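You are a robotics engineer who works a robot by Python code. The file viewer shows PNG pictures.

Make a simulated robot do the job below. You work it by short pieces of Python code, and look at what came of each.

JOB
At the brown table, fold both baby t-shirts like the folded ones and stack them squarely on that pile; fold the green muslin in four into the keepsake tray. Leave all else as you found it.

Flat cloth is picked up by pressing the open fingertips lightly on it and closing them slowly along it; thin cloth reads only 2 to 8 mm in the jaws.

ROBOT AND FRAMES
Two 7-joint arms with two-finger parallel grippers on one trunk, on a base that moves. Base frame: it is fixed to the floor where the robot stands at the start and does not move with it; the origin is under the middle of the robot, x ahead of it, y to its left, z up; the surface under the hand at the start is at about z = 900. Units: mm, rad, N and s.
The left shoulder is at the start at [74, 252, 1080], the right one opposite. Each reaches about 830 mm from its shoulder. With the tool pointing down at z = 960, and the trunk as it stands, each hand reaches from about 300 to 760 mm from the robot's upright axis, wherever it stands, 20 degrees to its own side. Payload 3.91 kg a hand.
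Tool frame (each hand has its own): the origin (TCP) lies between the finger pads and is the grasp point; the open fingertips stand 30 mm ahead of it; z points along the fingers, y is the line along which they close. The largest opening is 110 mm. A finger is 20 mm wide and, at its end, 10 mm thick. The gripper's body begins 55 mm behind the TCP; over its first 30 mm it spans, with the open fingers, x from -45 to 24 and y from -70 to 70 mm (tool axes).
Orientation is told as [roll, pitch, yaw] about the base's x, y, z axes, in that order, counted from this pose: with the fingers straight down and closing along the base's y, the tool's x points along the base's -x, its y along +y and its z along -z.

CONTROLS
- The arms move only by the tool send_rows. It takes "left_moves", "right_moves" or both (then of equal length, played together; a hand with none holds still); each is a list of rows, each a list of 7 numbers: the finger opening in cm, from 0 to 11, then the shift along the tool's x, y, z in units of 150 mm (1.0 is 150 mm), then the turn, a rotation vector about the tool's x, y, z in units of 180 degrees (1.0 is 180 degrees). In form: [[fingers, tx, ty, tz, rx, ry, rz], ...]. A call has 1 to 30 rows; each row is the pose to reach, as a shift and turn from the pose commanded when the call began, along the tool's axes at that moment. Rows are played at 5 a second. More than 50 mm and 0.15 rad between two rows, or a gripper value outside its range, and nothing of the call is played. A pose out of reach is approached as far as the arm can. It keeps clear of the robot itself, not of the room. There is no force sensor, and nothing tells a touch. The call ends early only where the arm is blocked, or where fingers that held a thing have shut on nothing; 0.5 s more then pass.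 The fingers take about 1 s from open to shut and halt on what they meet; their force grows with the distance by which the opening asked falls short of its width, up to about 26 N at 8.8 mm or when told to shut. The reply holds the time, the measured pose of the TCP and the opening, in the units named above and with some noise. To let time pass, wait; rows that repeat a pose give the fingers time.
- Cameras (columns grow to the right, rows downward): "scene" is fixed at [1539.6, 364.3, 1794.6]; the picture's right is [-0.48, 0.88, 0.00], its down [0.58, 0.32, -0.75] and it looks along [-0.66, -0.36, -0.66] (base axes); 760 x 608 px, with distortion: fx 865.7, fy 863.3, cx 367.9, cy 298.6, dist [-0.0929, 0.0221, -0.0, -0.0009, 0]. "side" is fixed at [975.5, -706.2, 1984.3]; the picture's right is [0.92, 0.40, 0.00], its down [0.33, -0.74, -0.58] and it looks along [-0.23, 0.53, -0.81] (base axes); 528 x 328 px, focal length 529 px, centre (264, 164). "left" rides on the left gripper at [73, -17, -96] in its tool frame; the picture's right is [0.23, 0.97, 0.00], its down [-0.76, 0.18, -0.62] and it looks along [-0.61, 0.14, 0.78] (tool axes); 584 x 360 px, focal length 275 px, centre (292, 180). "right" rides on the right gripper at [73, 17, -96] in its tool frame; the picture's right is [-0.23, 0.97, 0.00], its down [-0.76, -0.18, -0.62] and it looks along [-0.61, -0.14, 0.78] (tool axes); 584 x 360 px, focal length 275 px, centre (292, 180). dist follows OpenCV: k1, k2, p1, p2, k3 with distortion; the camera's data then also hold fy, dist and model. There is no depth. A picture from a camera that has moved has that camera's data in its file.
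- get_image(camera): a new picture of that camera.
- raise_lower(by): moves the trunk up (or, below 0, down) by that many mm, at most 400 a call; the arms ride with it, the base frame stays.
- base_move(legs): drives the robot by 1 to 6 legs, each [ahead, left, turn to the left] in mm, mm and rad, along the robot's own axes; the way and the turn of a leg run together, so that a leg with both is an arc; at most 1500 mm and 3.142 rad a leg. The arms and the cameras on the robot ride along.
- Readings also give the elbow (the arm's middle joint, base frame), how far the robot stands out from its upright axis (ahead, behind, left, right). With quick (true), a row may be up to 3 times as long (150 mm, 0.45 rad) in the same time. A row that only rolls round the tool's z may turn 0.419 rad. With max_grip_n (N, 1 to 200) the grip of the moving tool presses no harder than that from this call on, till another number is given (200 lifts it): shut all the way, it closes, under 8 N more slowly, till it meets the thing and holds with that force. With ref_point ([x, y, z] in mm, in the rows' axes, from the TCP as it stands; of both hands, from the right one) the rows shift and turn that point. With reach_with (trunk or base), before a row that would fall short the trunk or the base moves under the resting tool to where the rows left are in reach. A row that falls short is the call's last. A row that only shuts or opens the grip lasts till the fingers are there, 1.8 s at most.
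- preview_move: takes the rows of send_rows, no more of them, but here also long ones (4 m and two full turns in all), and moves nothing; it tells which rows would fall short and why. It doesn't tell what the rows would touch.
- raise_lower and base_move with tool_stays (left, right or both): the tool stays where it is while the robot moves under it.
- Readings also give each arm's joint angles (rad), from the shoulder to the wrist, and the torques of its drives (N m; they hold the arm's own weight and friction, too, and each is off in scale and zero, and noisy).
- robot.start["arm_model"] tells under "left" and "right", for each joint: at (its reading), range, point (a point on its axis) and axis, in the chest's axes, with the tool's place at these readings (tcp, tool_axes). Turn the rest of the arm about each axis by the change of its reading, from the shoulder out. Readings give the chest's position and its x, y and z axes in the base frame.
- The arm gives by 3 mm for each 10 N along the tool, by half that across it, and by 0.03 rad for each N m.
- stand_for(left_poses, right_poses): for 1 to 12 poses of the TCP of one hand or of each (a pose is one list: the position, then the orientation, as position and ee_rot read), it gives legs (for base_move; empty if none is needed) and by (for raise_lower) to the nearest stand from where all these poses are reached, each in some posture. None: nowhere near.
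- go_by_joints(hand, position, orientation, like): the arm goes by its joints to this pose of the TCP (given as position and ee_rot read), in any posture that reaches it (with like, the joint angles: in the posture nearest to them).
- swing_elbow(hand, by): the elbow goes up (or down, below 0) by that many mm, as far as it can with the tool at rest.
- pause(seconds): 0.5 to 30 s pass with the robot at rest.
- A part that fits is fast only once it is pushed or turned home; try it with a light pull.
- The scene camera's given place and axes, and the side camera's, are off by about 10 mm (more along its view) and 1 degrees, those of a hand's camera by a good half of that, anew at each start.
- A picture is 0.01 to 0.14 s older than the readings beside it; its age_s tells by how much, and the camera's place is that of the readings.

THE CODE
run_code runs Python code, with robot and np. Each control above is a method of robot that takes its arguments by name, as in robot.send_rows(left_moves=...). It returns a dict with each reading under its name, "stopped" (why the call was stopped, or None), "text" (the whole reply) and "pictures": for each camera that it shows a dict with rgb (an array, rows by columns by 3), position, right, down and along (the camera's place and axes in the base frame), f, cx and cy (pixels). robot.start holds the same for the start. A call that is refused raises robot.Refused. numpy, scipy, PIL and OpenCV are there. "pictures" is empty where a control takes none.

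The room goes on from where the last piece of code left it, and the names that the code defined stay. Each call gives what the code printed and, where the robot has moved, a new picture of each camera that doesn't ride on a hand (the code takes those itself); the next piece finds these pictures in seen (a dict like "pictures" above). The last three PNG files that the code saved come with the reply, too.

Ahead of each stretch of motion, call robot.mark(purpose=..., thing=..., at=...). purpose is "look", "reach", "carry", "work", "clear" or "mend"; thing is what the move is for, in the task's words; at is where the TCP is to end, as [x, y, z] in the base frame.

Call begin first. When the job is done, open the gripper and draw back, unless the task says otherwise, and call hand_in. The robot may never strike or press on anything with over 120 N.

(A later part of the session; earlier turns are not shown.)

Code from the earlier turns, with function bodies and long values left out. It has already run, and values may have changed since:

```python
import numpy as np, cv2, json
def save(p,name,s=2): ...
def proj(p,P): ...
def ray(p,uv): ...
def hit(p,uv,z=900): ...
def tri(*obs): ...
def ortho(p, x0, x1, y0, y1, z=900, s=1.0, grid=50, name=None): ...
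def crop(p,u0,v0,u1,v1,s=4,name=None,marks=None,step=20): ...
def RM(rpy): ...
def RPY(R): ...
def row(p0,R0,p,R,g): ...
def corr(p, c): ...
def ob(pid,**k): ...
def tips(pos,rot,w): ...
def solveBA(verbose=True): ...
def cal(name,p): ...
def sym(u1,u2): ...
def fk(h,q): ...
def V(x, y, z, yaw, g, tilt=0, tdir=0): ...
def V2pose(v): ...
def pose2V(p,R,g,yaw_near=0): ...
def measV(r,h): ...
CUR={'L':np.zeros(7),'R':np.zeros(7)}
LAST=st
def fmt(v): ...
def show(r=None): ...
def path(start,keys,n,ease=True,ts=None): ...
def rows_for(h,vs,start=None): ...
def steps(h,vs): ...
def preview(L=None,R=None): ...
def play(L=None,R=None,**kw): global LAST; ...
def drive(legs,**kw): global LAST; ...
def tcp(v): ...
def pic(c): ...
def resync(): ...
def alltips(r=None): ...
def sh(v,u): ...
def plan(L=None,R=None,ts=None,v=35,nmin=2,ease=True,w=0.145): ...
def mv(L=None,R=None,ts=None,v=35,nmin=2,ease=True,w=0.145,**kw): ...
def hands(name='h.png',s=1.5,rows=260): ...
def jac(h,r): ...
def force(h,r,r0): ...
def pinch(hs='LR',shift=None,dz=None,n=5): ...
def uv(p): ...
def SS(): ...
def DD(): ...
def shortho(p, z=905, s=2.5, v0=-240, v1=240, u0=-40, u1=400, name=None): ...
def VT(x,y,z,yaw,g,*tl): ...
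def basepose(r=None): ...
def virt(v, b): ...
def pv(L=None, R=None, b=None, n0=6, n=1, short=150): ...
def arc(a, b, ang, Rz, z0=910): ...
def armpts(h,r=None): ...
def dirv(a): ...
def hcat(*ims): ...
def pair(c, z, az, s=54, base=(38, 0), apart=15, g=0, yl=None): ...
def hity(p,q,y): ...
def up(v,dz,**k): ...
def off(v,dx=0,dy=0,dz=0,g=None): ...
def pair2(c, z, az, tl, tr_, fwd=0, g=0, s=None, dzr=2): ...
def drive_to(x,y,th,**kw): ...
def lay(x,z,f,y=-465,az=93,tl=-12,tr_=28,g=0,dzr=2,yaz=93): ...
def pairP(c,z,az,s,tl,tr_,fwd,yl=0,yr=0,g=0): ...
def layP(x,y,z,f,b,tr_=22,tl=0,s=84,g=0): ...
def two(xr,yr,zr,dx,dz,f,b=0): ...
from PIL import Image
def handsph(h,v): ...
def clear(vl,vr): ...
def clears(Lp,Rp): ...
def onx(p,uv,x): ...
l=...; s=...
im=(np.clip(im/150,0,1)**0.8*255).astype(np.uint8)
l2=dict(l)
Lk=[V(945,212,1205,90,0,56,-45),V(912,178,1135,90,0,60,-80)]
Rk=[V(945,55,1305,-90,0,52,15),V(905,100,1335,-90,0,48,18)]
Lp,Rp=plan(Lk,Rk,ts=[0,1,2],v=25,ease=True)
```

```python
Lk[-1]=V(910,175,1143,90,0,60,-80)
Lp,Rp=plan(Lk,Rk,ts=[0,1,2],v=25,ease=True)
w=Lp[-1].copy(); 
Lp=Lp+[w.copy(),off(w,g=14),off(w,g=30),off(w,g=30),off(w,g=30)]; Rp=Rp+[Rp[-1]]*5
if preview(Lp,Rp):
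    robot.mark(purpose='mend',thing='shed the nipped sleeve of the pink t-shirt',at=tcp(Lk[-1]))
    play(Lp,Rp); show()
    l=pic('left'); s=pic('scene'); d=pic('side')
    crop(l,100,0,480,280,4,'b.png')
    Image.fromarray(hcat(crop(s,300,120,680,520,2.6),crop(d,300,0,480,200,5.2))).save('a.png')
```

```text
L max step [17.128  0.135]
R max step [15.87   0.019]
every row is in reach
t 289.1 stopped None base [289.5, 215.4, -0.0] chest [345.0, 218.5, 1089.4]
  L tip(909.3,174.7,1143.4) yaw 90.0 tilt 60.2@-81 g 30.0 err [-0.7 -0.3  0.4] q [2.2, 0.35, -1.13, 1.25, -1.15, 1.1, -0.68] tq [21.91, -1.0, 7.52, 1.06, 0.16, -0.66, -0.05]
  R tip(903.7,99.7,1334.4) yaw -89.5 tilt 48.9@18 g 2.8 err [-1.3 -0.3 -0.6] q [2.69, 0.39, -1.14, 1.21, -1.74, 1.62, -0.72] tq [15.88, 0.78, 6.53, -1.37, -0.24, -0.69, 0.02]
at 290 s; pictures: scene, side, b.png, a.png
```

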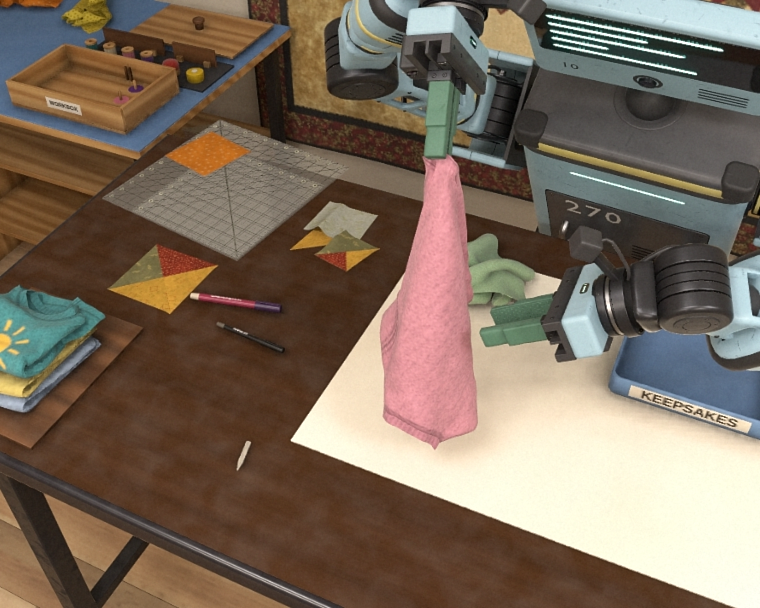

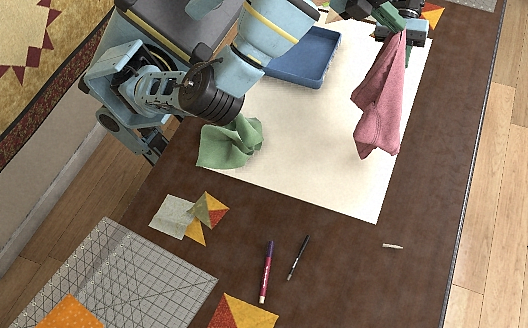

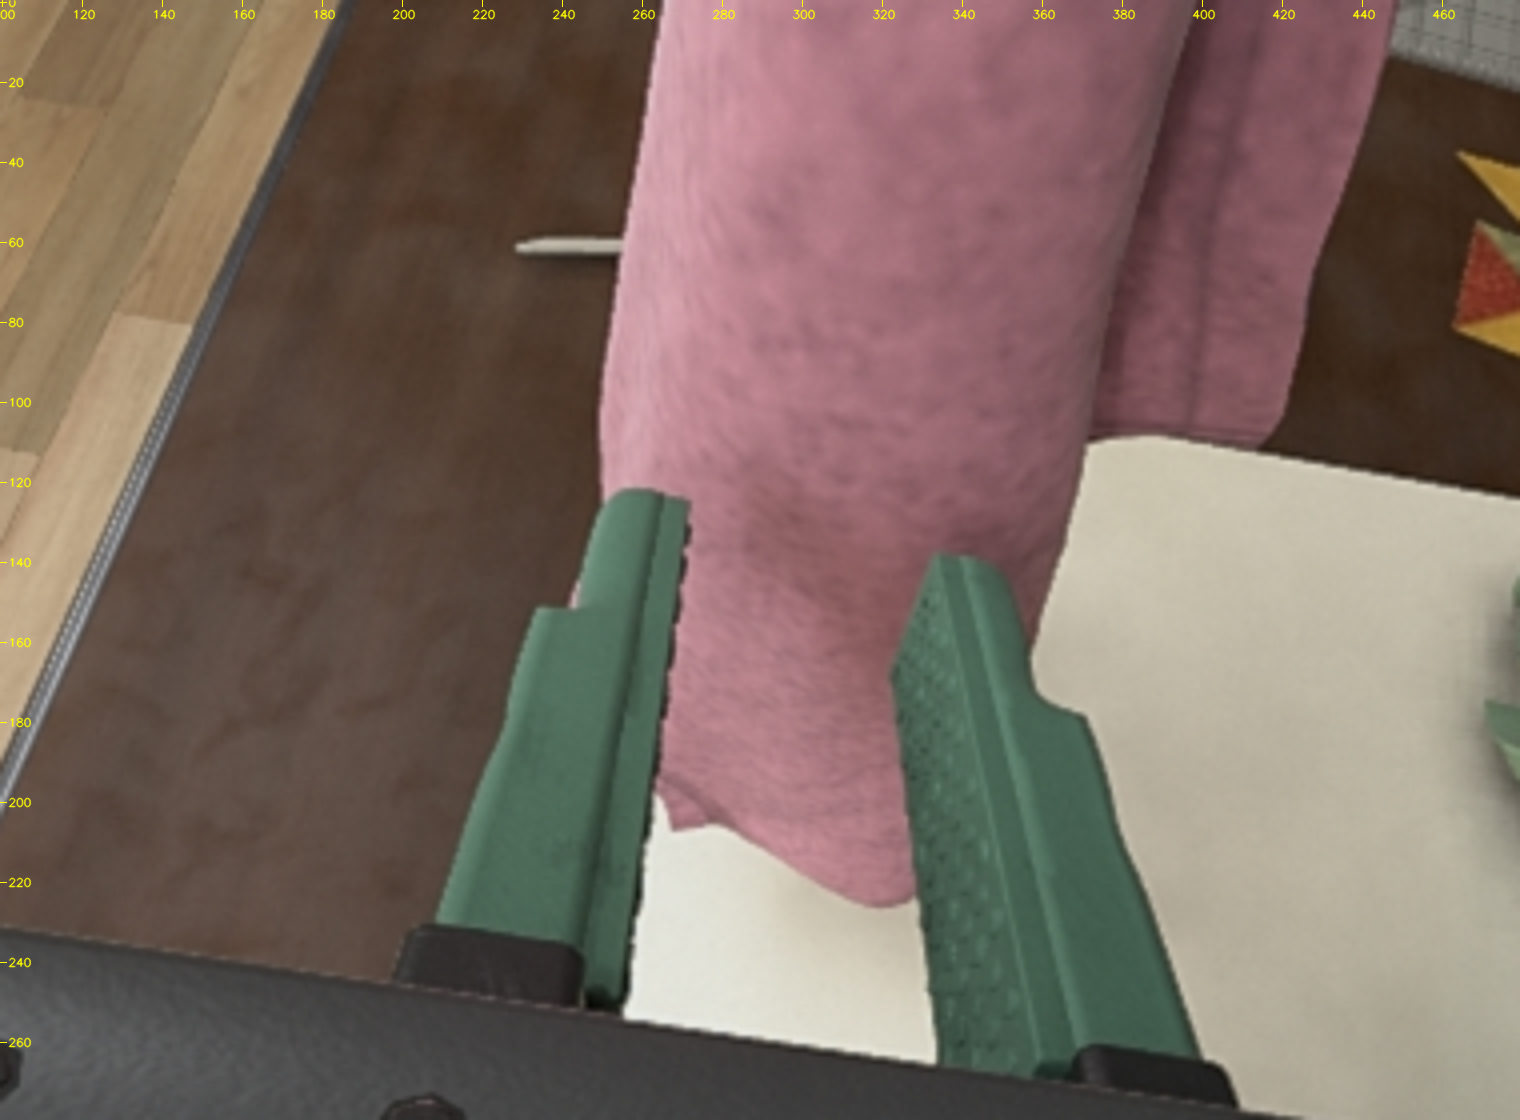

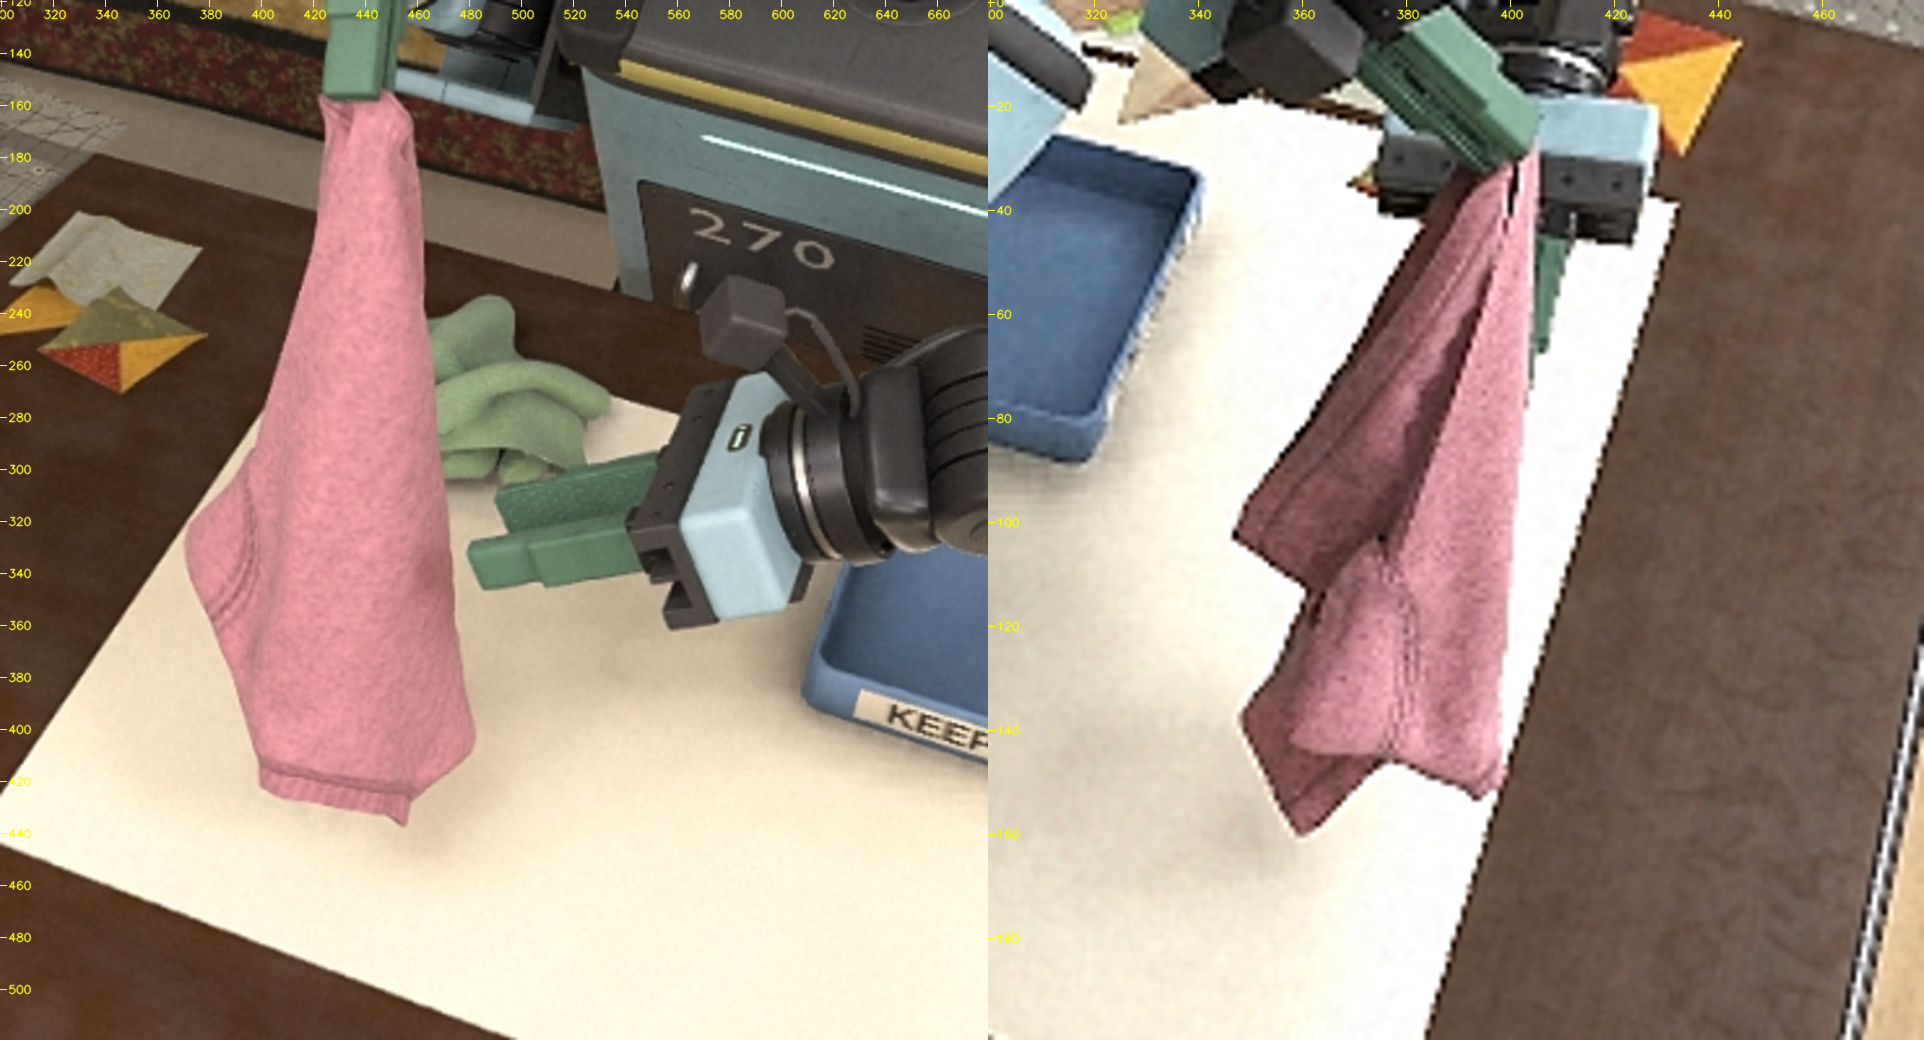

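```python
l=pic('left'); s=pic('scene'); d=pic('side'); r_=pic('right')
Image.fromarray(hcat(crop(l,340,0,480,140,6),crop(d,330,60,410,170,8))).save('a.png')
crop(r_,0,60,320,280,5,'b.png')
print(tri((l,(416,111)),(d,(346.5,103))))
print(tri((l,(380,109)),(d,(360,113))))
```

```text
(array([ 829.2,   98.4, 1099.1]), [2.1, 2.1])
(array([ 859.1,   93.9, 1087.2]), [7.3, 7.3])
at 293 s; pictures: a.png, b.png
```

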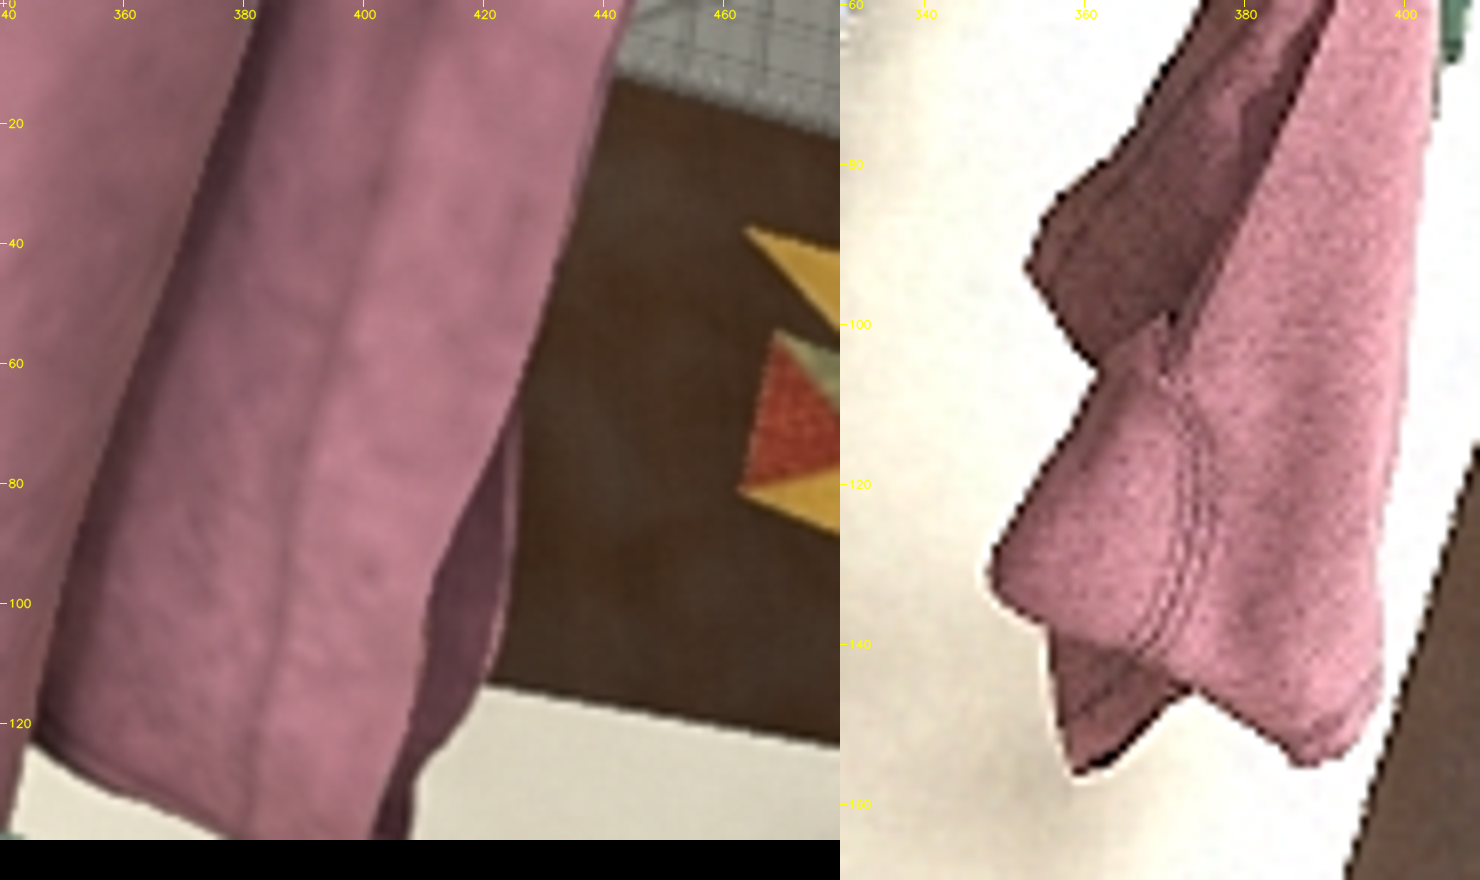

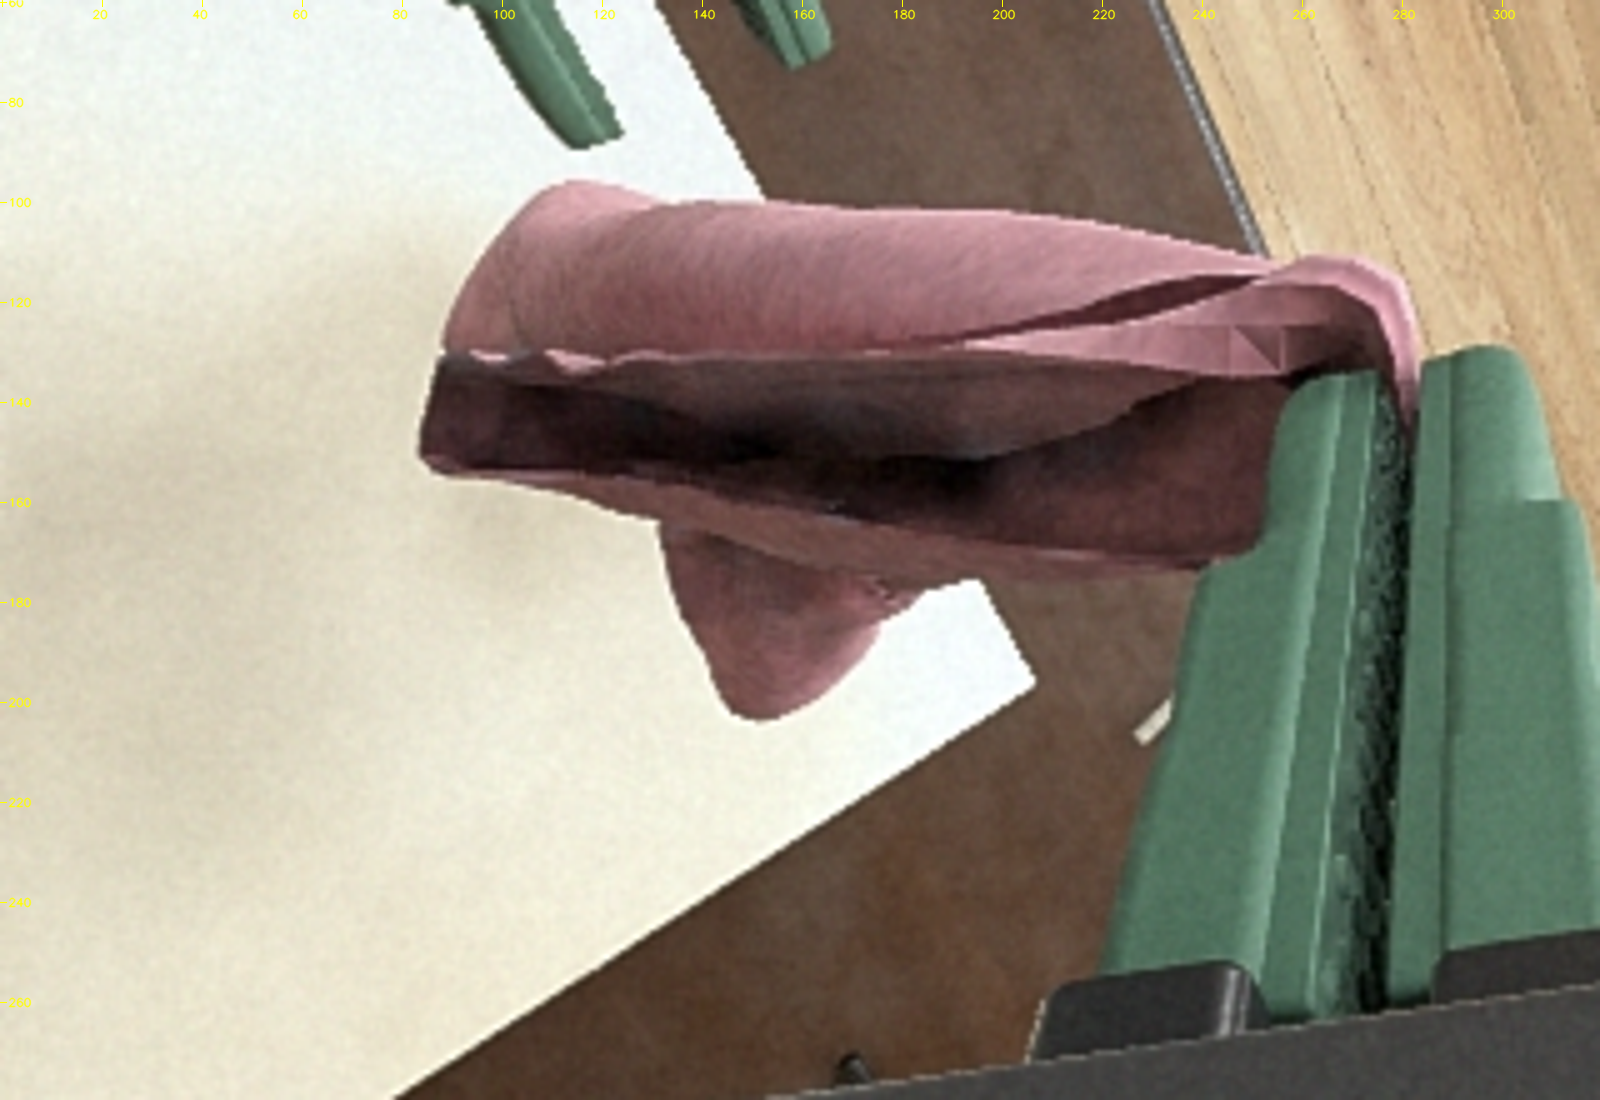

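```python
resync()
Lk=[V(860,255,1155,112,45,60,-58),V(790,240,1158,140,52,60,-35),V(768,210,1150,158,55,60,-22)]
Rk=[V(906,112,1335,-90,0,48,18),V(912,145,1335,-92,0,48,17),V(915,165,1335,-95,0,48,15)]
Lp,Rp=plan(Lk,Rk,ts=[0,1.1,2.2,3],v=28,ease=True,w=0.149)
print(len(Lp),clears(Lp,Rp))
if min(clears(Lp,Rp))>25 and preview(Lp,Rp):
    robot.mark(purpose='reach',thing='free hem corner of the pink t-shirt',at=tcp(Lk[-1]))
    play(Lp,Rp); show()
```

```text
11 [139.0, 159.0, 178.0, 179.0, 171.0, 161.0, 146.0, 136.0, 127.0, 119.0, 114.0]
L max step [27.818  0.144]
R max step [11.725  0.015]
every row is in reach
t 297.6 stopped None base [289.4, 215.5, -0.0] chest [345.0, 218.7, 1089.7]
  L tip(767.9,211.0,1151.9) yaw 157.8 tilt 59.7@-22 g 53.9 err [-0.1  1.   1.9] q [2.6, 0.44, -1.39, 2.18, -2.02, 1.46, 1.44] tq [15.07, -0.84, 8.08, -4.05, -0.93, -0.09, -0.01]
  R tip(914.3,165.2,1335.4) yaw -94.7 tilt 49.0@15 g 2.8 err [-0.7  0.2  0.4] q [2.72, 0.21, -1.19, 1.07, -1.79, 1.6, -0.6] tq [16.16, 2.39, 6.43, -0.64, -0.28, -0.67, 0.07]
at 298 s; pictures: scene, side
```

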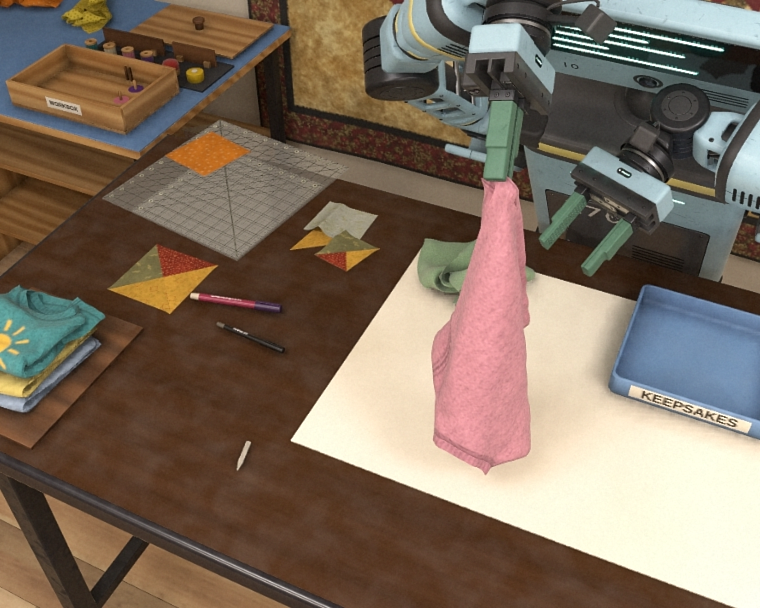

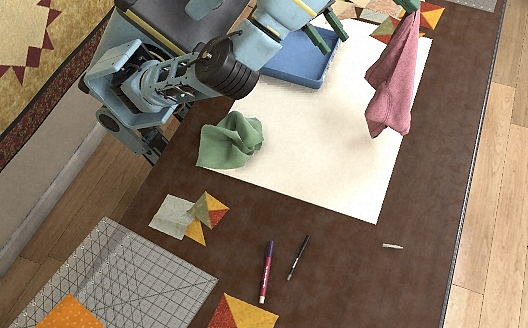

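```python
l0=pic('left')
l=pic('left'); s=pic('scene'); d=pic('side'); r_=pic('right')
crop(l,100,0,480,280,4,'b.png')
Image.fromarray(hcat(crop(s,380,120,680,520,2.6),crop(d,300,0,480,200,5.2))).save('a.png')
crop(r_,0,60,320,280,4,'c.png');
```

```text
at 298 s; pictures: b.png, a.png, c.png
```

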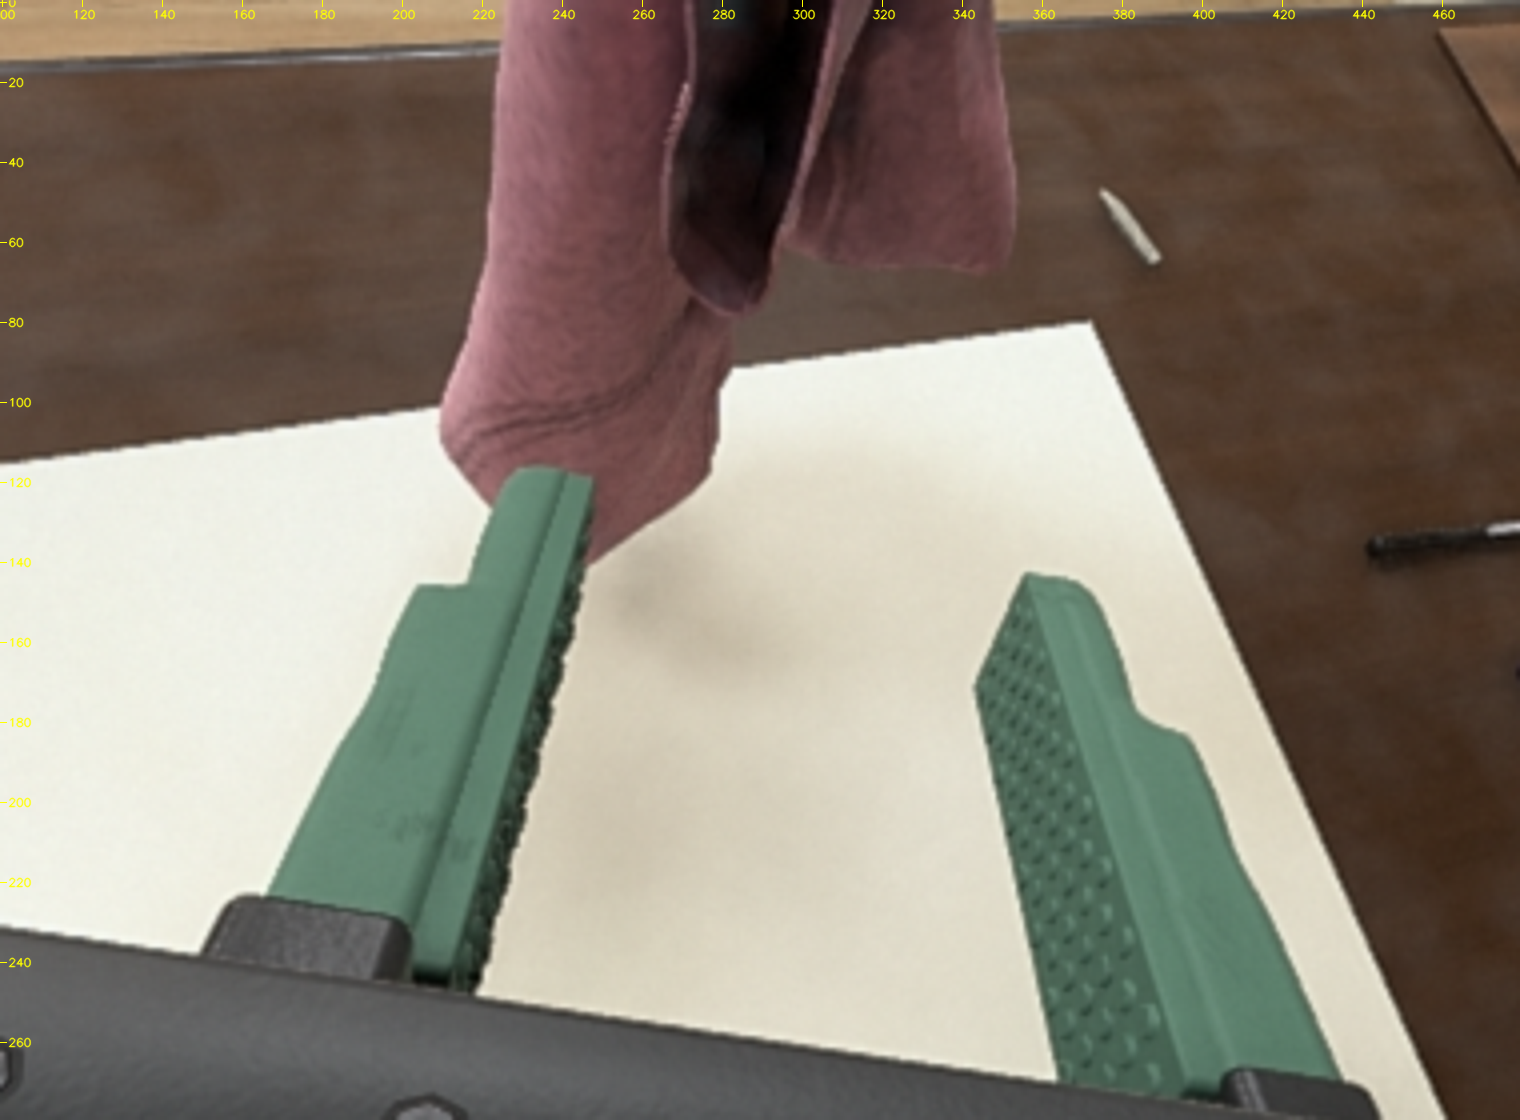

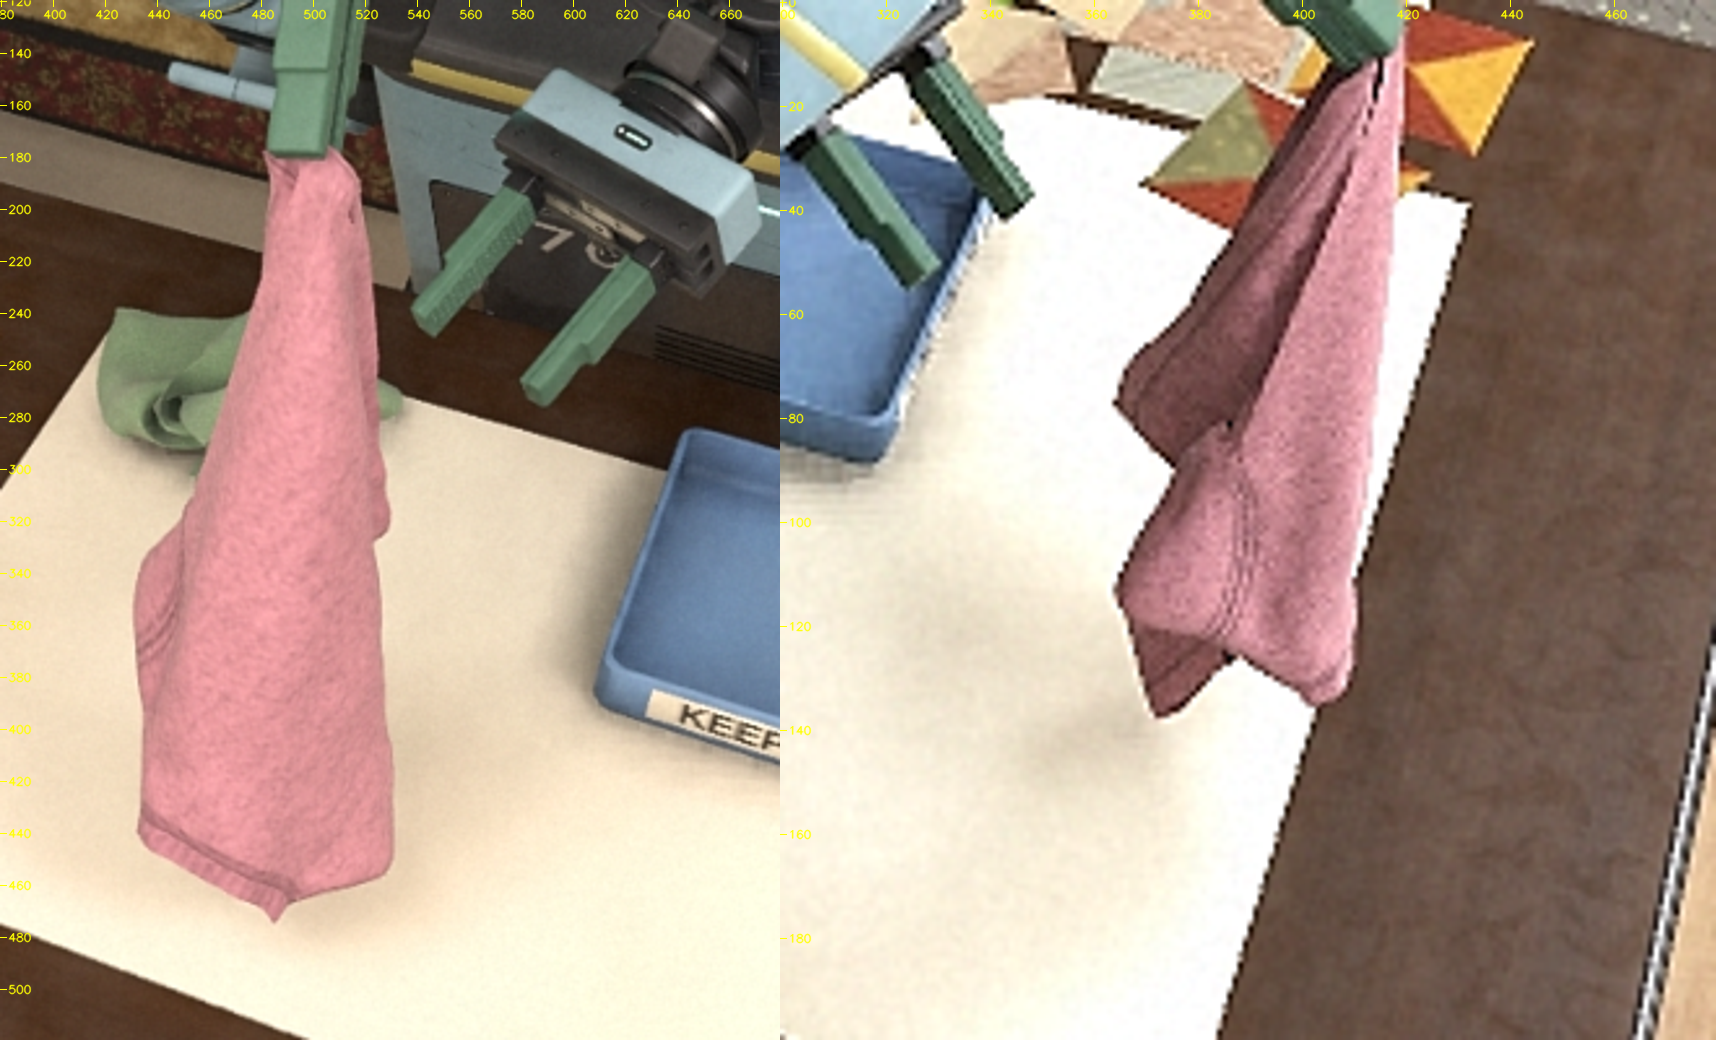

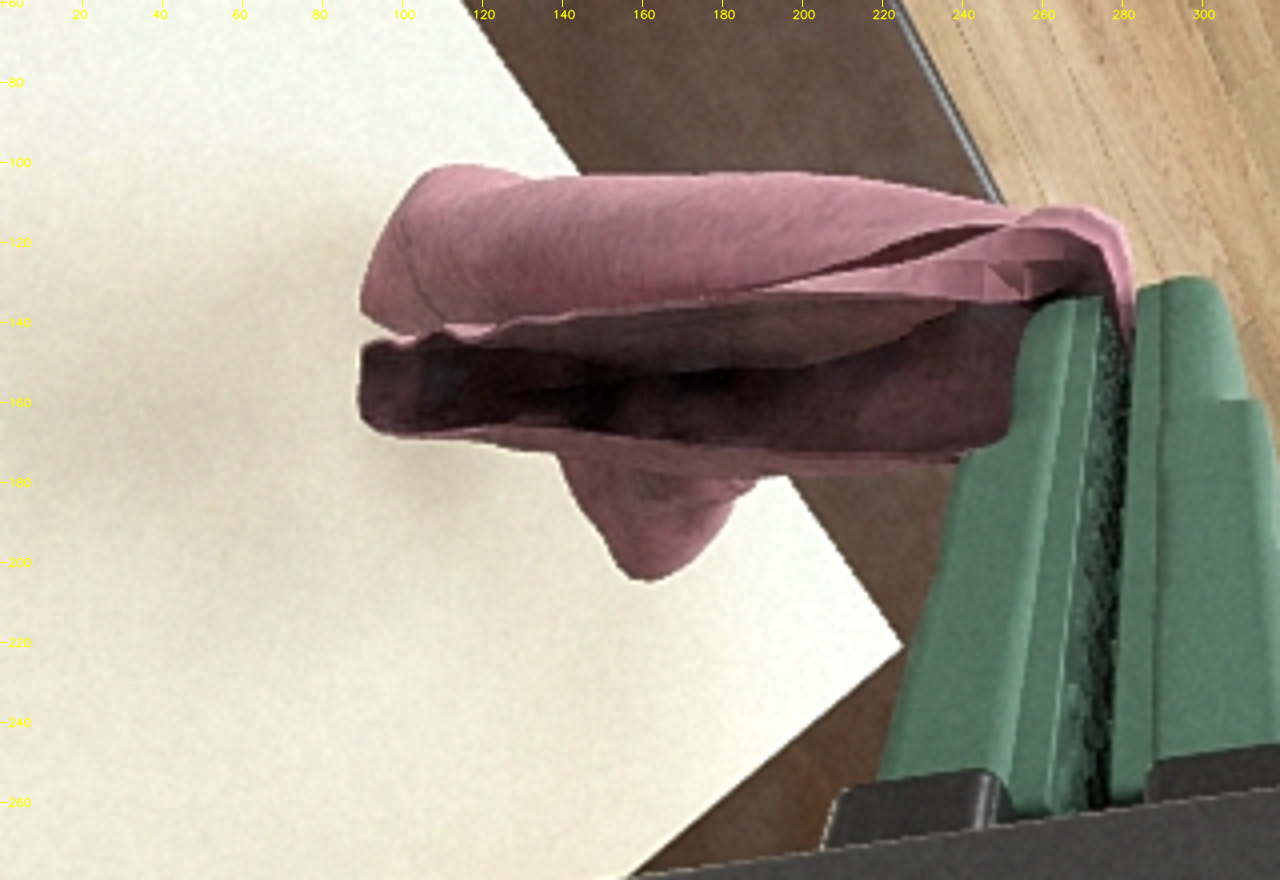

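```python
X,e=tri((l,(283,78)),(r_,(89,157)),(d,(363.5,77))); print(X,e)
print(tri((l,(283,78)),(d,(363.5,77))),tri((l,(283,78)),(r_,(89,157))))
for q in [(283,78),(267,60),(265,45),(293,62),(297,48),(272,10)]: print(q,onx(l,q,X[0]+2))
```

```text
[ 844.9  189.5 1105. ] [4.6, 2.0, 4.4]
(array([ 845.8,  188.2, 1105.2]), [4.3, 4.3]) (array([ 843.8,  192.2, 1113.1]), [0.7, 0.7])
(283, 78) [ 847.  191. 1110.]
(267, 60) [ 847.  207. 1130.]
(265, 45) [ 847.  209. 1143.]
(293, 62) [ 847.  187. 1126.]
(297, 48) [ 847.  186. 1139.]
(272, 10) [ 847.  208. 1168.]
at 298 s; pictures: none, as the robot has not moved
```

```python
resync()
Lk=[V(820,204,1136,158,48,60,-20),V(859,191.5,1113,158,46,60,-20)]
Lp,Rp=plan(Lk,None,v=22)
print(len(Lp),clears(Lp,None))
if min(clears(Lp,None))>25 and preview(Lp,None):
    robot.mark(purpose='reach',thing='free hem corner of the pink t-shirt',at=tcp(Lk[-1]))
    play(Lp,None); show()
    l=pic('left'); d=pic('side'); r_=pic('right')
    Image.fromarray(hcat(crop(l,160,0,440,260,3.5),crop(d,330,30,420,120,10))).save('a.png')
```

```text
6 [106.0, 97.0, 90.0, 87.0, 87.0, 90.0]
L max step [2.0508e+01 1.4000e-02]
every row is in reach
t 299.5 stopped None base [289.5, 215.4, -0.0] chest [345.0, 218.5, 1089.4]
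  L tip(858.8,190.7,1111.6) yaw 157.6 tilt 59.4@-20 g 46.9 err [-0.2 -0.8 -1.4] q [2.49, 0.37, -1.51, 1.94, -2.18, 1.31, 1.32] tq [17.8, 0.11, 8.6, -2.32, -0.99, -0.05, 0.01]
  R tip(914.3,164.7,1335.5) yaw -94.6 tilt 48.9@15 g 2.8 err [-0.  -0.5  0.1] q [2.72, 0.21, -1.19, 1.07, -1.79, 1.6, -0.6] tq [16.12, 1.98, 6.3, -0.65, -0.28, -0.64, 0.06]
at 299 s; pictures: scene, side, a.png
```

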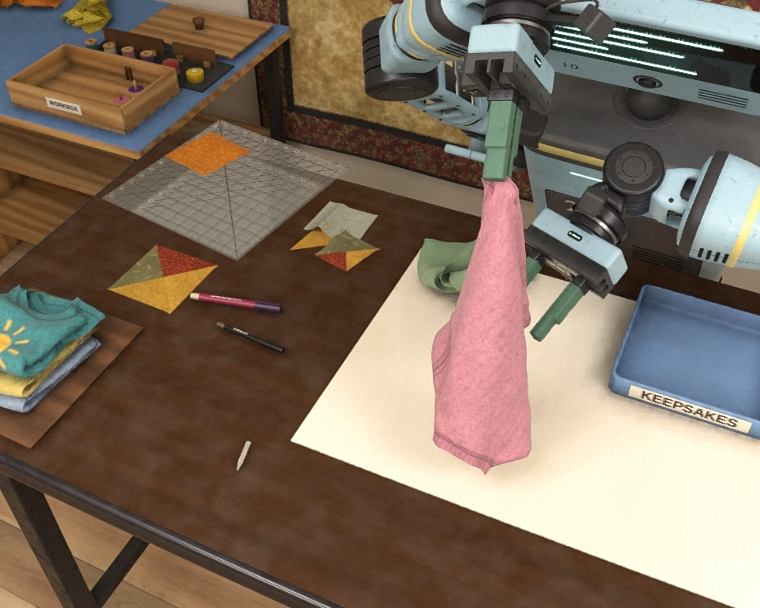

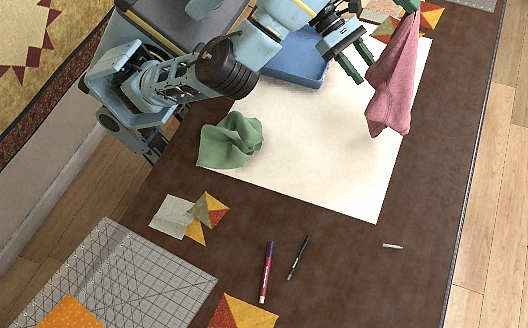

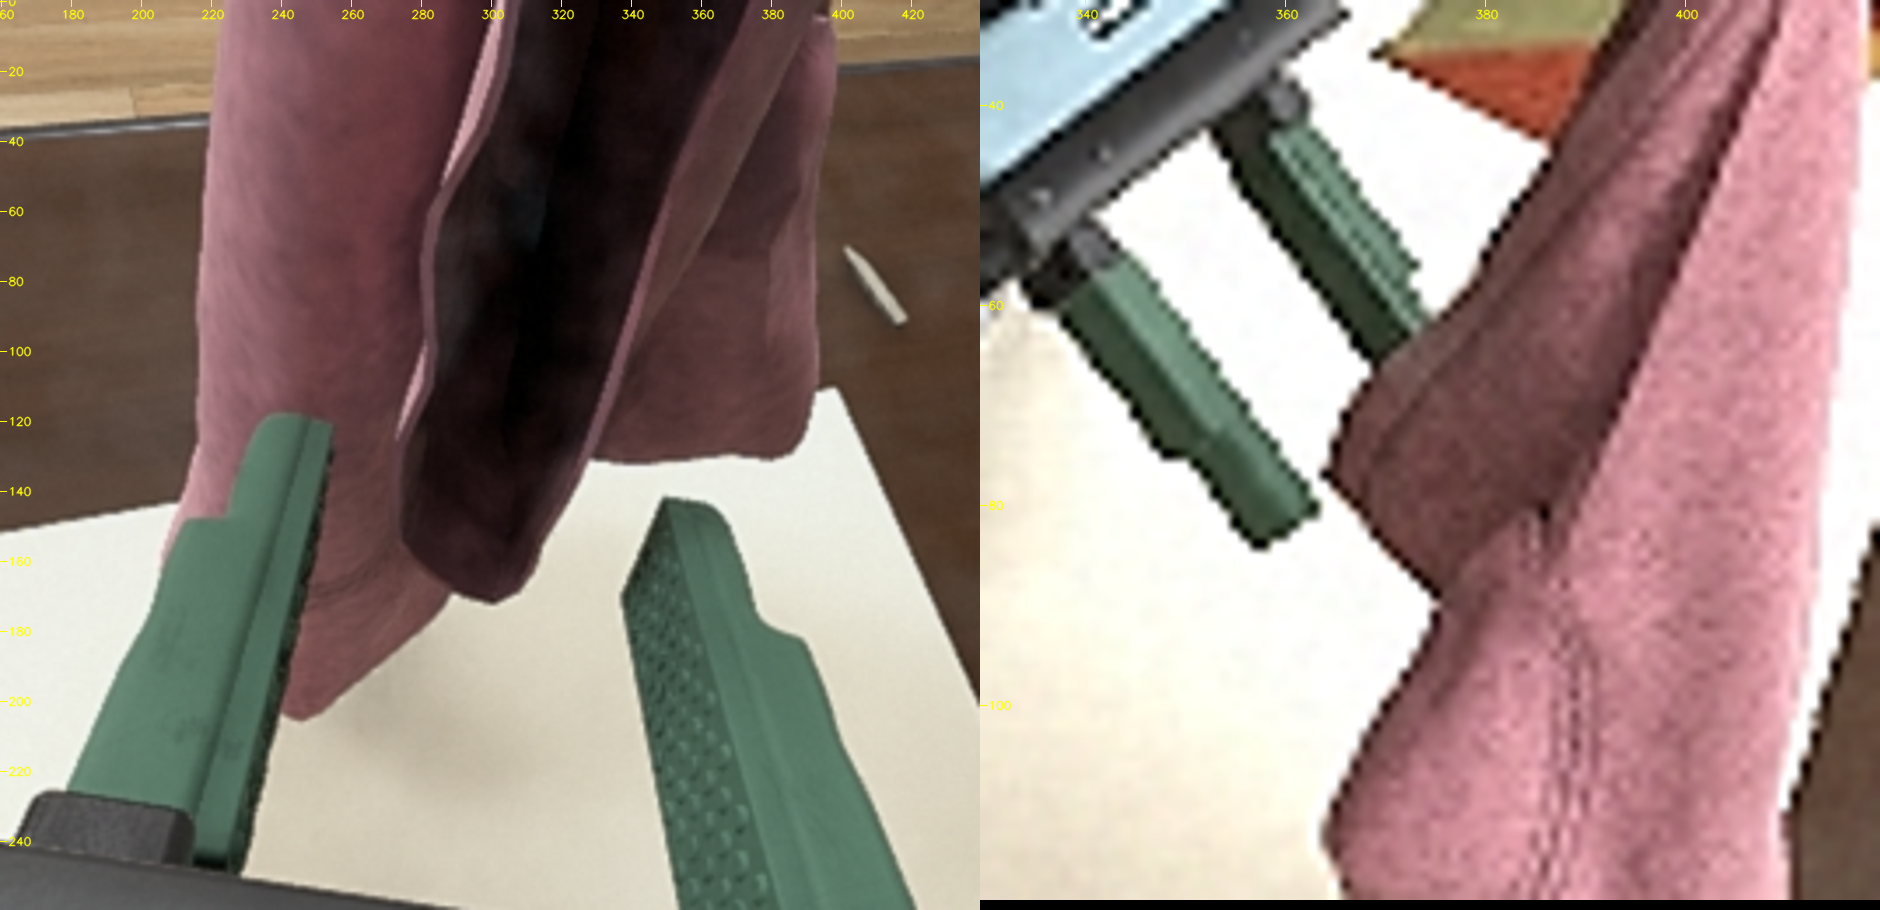

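```python
X,e=tri((l0,(283,78)),(l,(300,172)),(d,(363.5,77))); p,R=V2pose(measV(LAST,'L')); loc=R.T@(X-p); print(X,e,loc.round(1))
extra=float(np.clip(16-(30-loc[2]),3,12)); print(extra)
v=CUR['L'].copy(); ax=R[:,2]; P=[]
for k,g in [(.5,44),(1,34),(1,24),(1,14),(1,0),(1,0),(1,0)]:
    w=v.copy(); w[:3]+=ax*k*extra+R[:,0]*2*k; w[6]=g; P.append(w)
play(P,None); show()
Lk=[V(885,235,1150,138,0,58,-24),V(935,250,1215,112,0,56,-20),V(985,226,1268,90,0,55,-14)]
Rk=[V(930,125,1322,-93,0,50,15),V(958,65,1295,-91,0,53,14),V(985,16,1268,-90,0,55,14)]
Lp,Rp=plan(Lk,Rk,ts=[0,1,2,3],v=30,ease=True,w=0.149)
print(len(Lp),clears(Lp,Rp),[round(np.linalg.norm(a[:3]-b[:3])) for a,b in zip(Lp,Rp)])
print(preview(Lp,Rp))
```

```text
[ 846.3  189.5 1104.4] [3.8, 1.9, 5.0] [-11.8   5.9  24. ]
9.954994687641115
t 301.9 stopped None base [289.5, 215.4, -0.0] chest [345.0, 218.5, 1089.4]
  L tip(867.9,187.3,1108.3) yaw 157.7 tilt 59.5@-20 g 2.7 err [-0.  -0.8 -1.4] q [2.47, 0.36, -1.52, 1.92, -2.19, 1.3, 1.31] tq [17.58, 0.4, 8.51, -2.34, -0.91, -0.06, -0.03]
  R tip(914.4,164.7,1335.4) yaw -94.6 tilt 48.9@15 g 2.8 err [ 0.1 -0.5 -0. ] q [2.72, 0.21, -1.19, 1.07, -1.79, 1.6, -0.6] tq [16.38, 1.98, 6.36, -1.03, -0.27, -0.65, 0.07]
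14 [91.0, 93.0, 96.0, 100.0, 103.0, 106.0, 92.0, 81.0, 74.0, 69.0, 64.0, 60.0, 56.0, 53.0] [229, 225, 220, 215, 210, 204, 200, 200, 203, 206, 208, 209, 210, 210]
L max step [24.559  0.14 ]
R max step [2.0497e+01 2.0000e-02]
every row is in reach
True
at 302 s; pictures: scene, side
```

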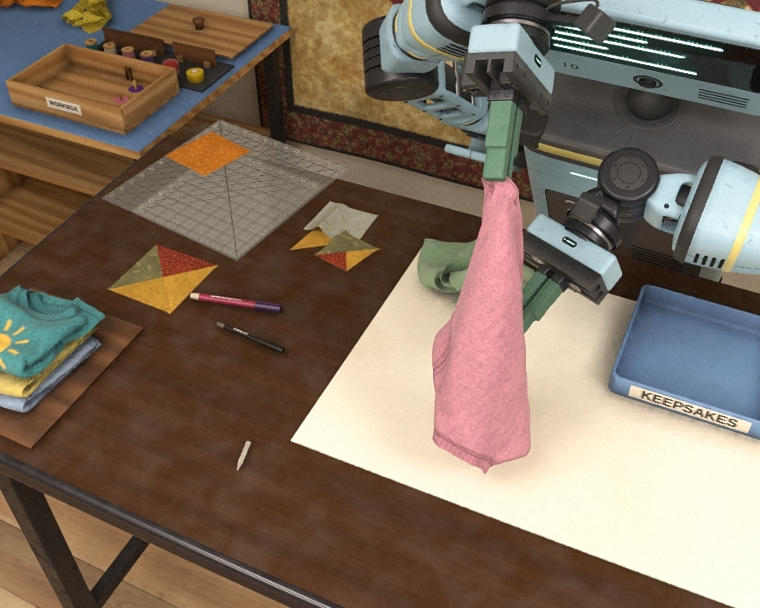

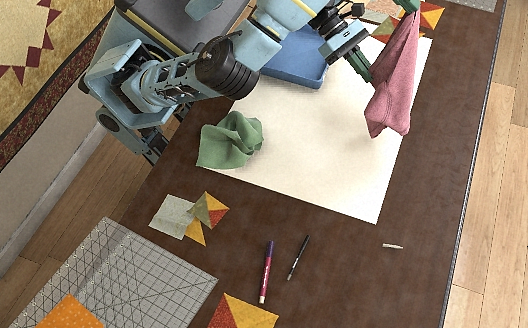

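```python
Lk=[V(885,238,1150,138,0,58,-24),V(935,256,1215,112,0,56,-20),V(985,231,1272,90,0,55,-14)]
Rk=[V(930,120,1324,-93,0,50,15),V(958,58,1297,-91,0,53,14),V(985,9,1272,-90,0,55,14)]
Lp,Rp=plan(Lk,Rk,ts=[0,1,2,3],v=30,ease=True,w=0.149)
robot.mark(purpose='mend',thing='spread the pink t-shirt by its hem',at=tcp(Rk[-1]))
play(Lp,Rp); show()
l,r_=hands('c.png',rows=360)
s=pic('scene'); d=pic('side')
Image.fromarray(hcat(crop(s,260,160,660,600,2.4),crop(d,330,0,528,220,4.8))).save('a.png')
```

```text
t 305.2 stopped None base [289.4, 215.4, -0.0] chest [345.0, 218.6, 1089.4]
  L tip(985.9,229.0,1269.7) yaw 89.9 tilt 54.5@-14 g 2.7 err [ 0.9 -2.  -2.3] q [2.72, 0.15, -1.55, 1.04, -1.7, 1.22, -0.6] tq [19.35, 2.57, 6.31, -2.24, -0.88, -0.57, -0.02]
  R tip(986.9,9.6,1272.8) yaw -89.6 tilt 56.0@15 g 2.8 err [1.9 0.6 0.8] q [2.51, 0.58, -1.18, 1.28, -1.86, 1.36, -0.87] tq [17.16, -0.81, 7.3, -0.49, -0.32, -0.75, -0.02]
at 306 s; pictures: scene, side, c.png, a.png
```

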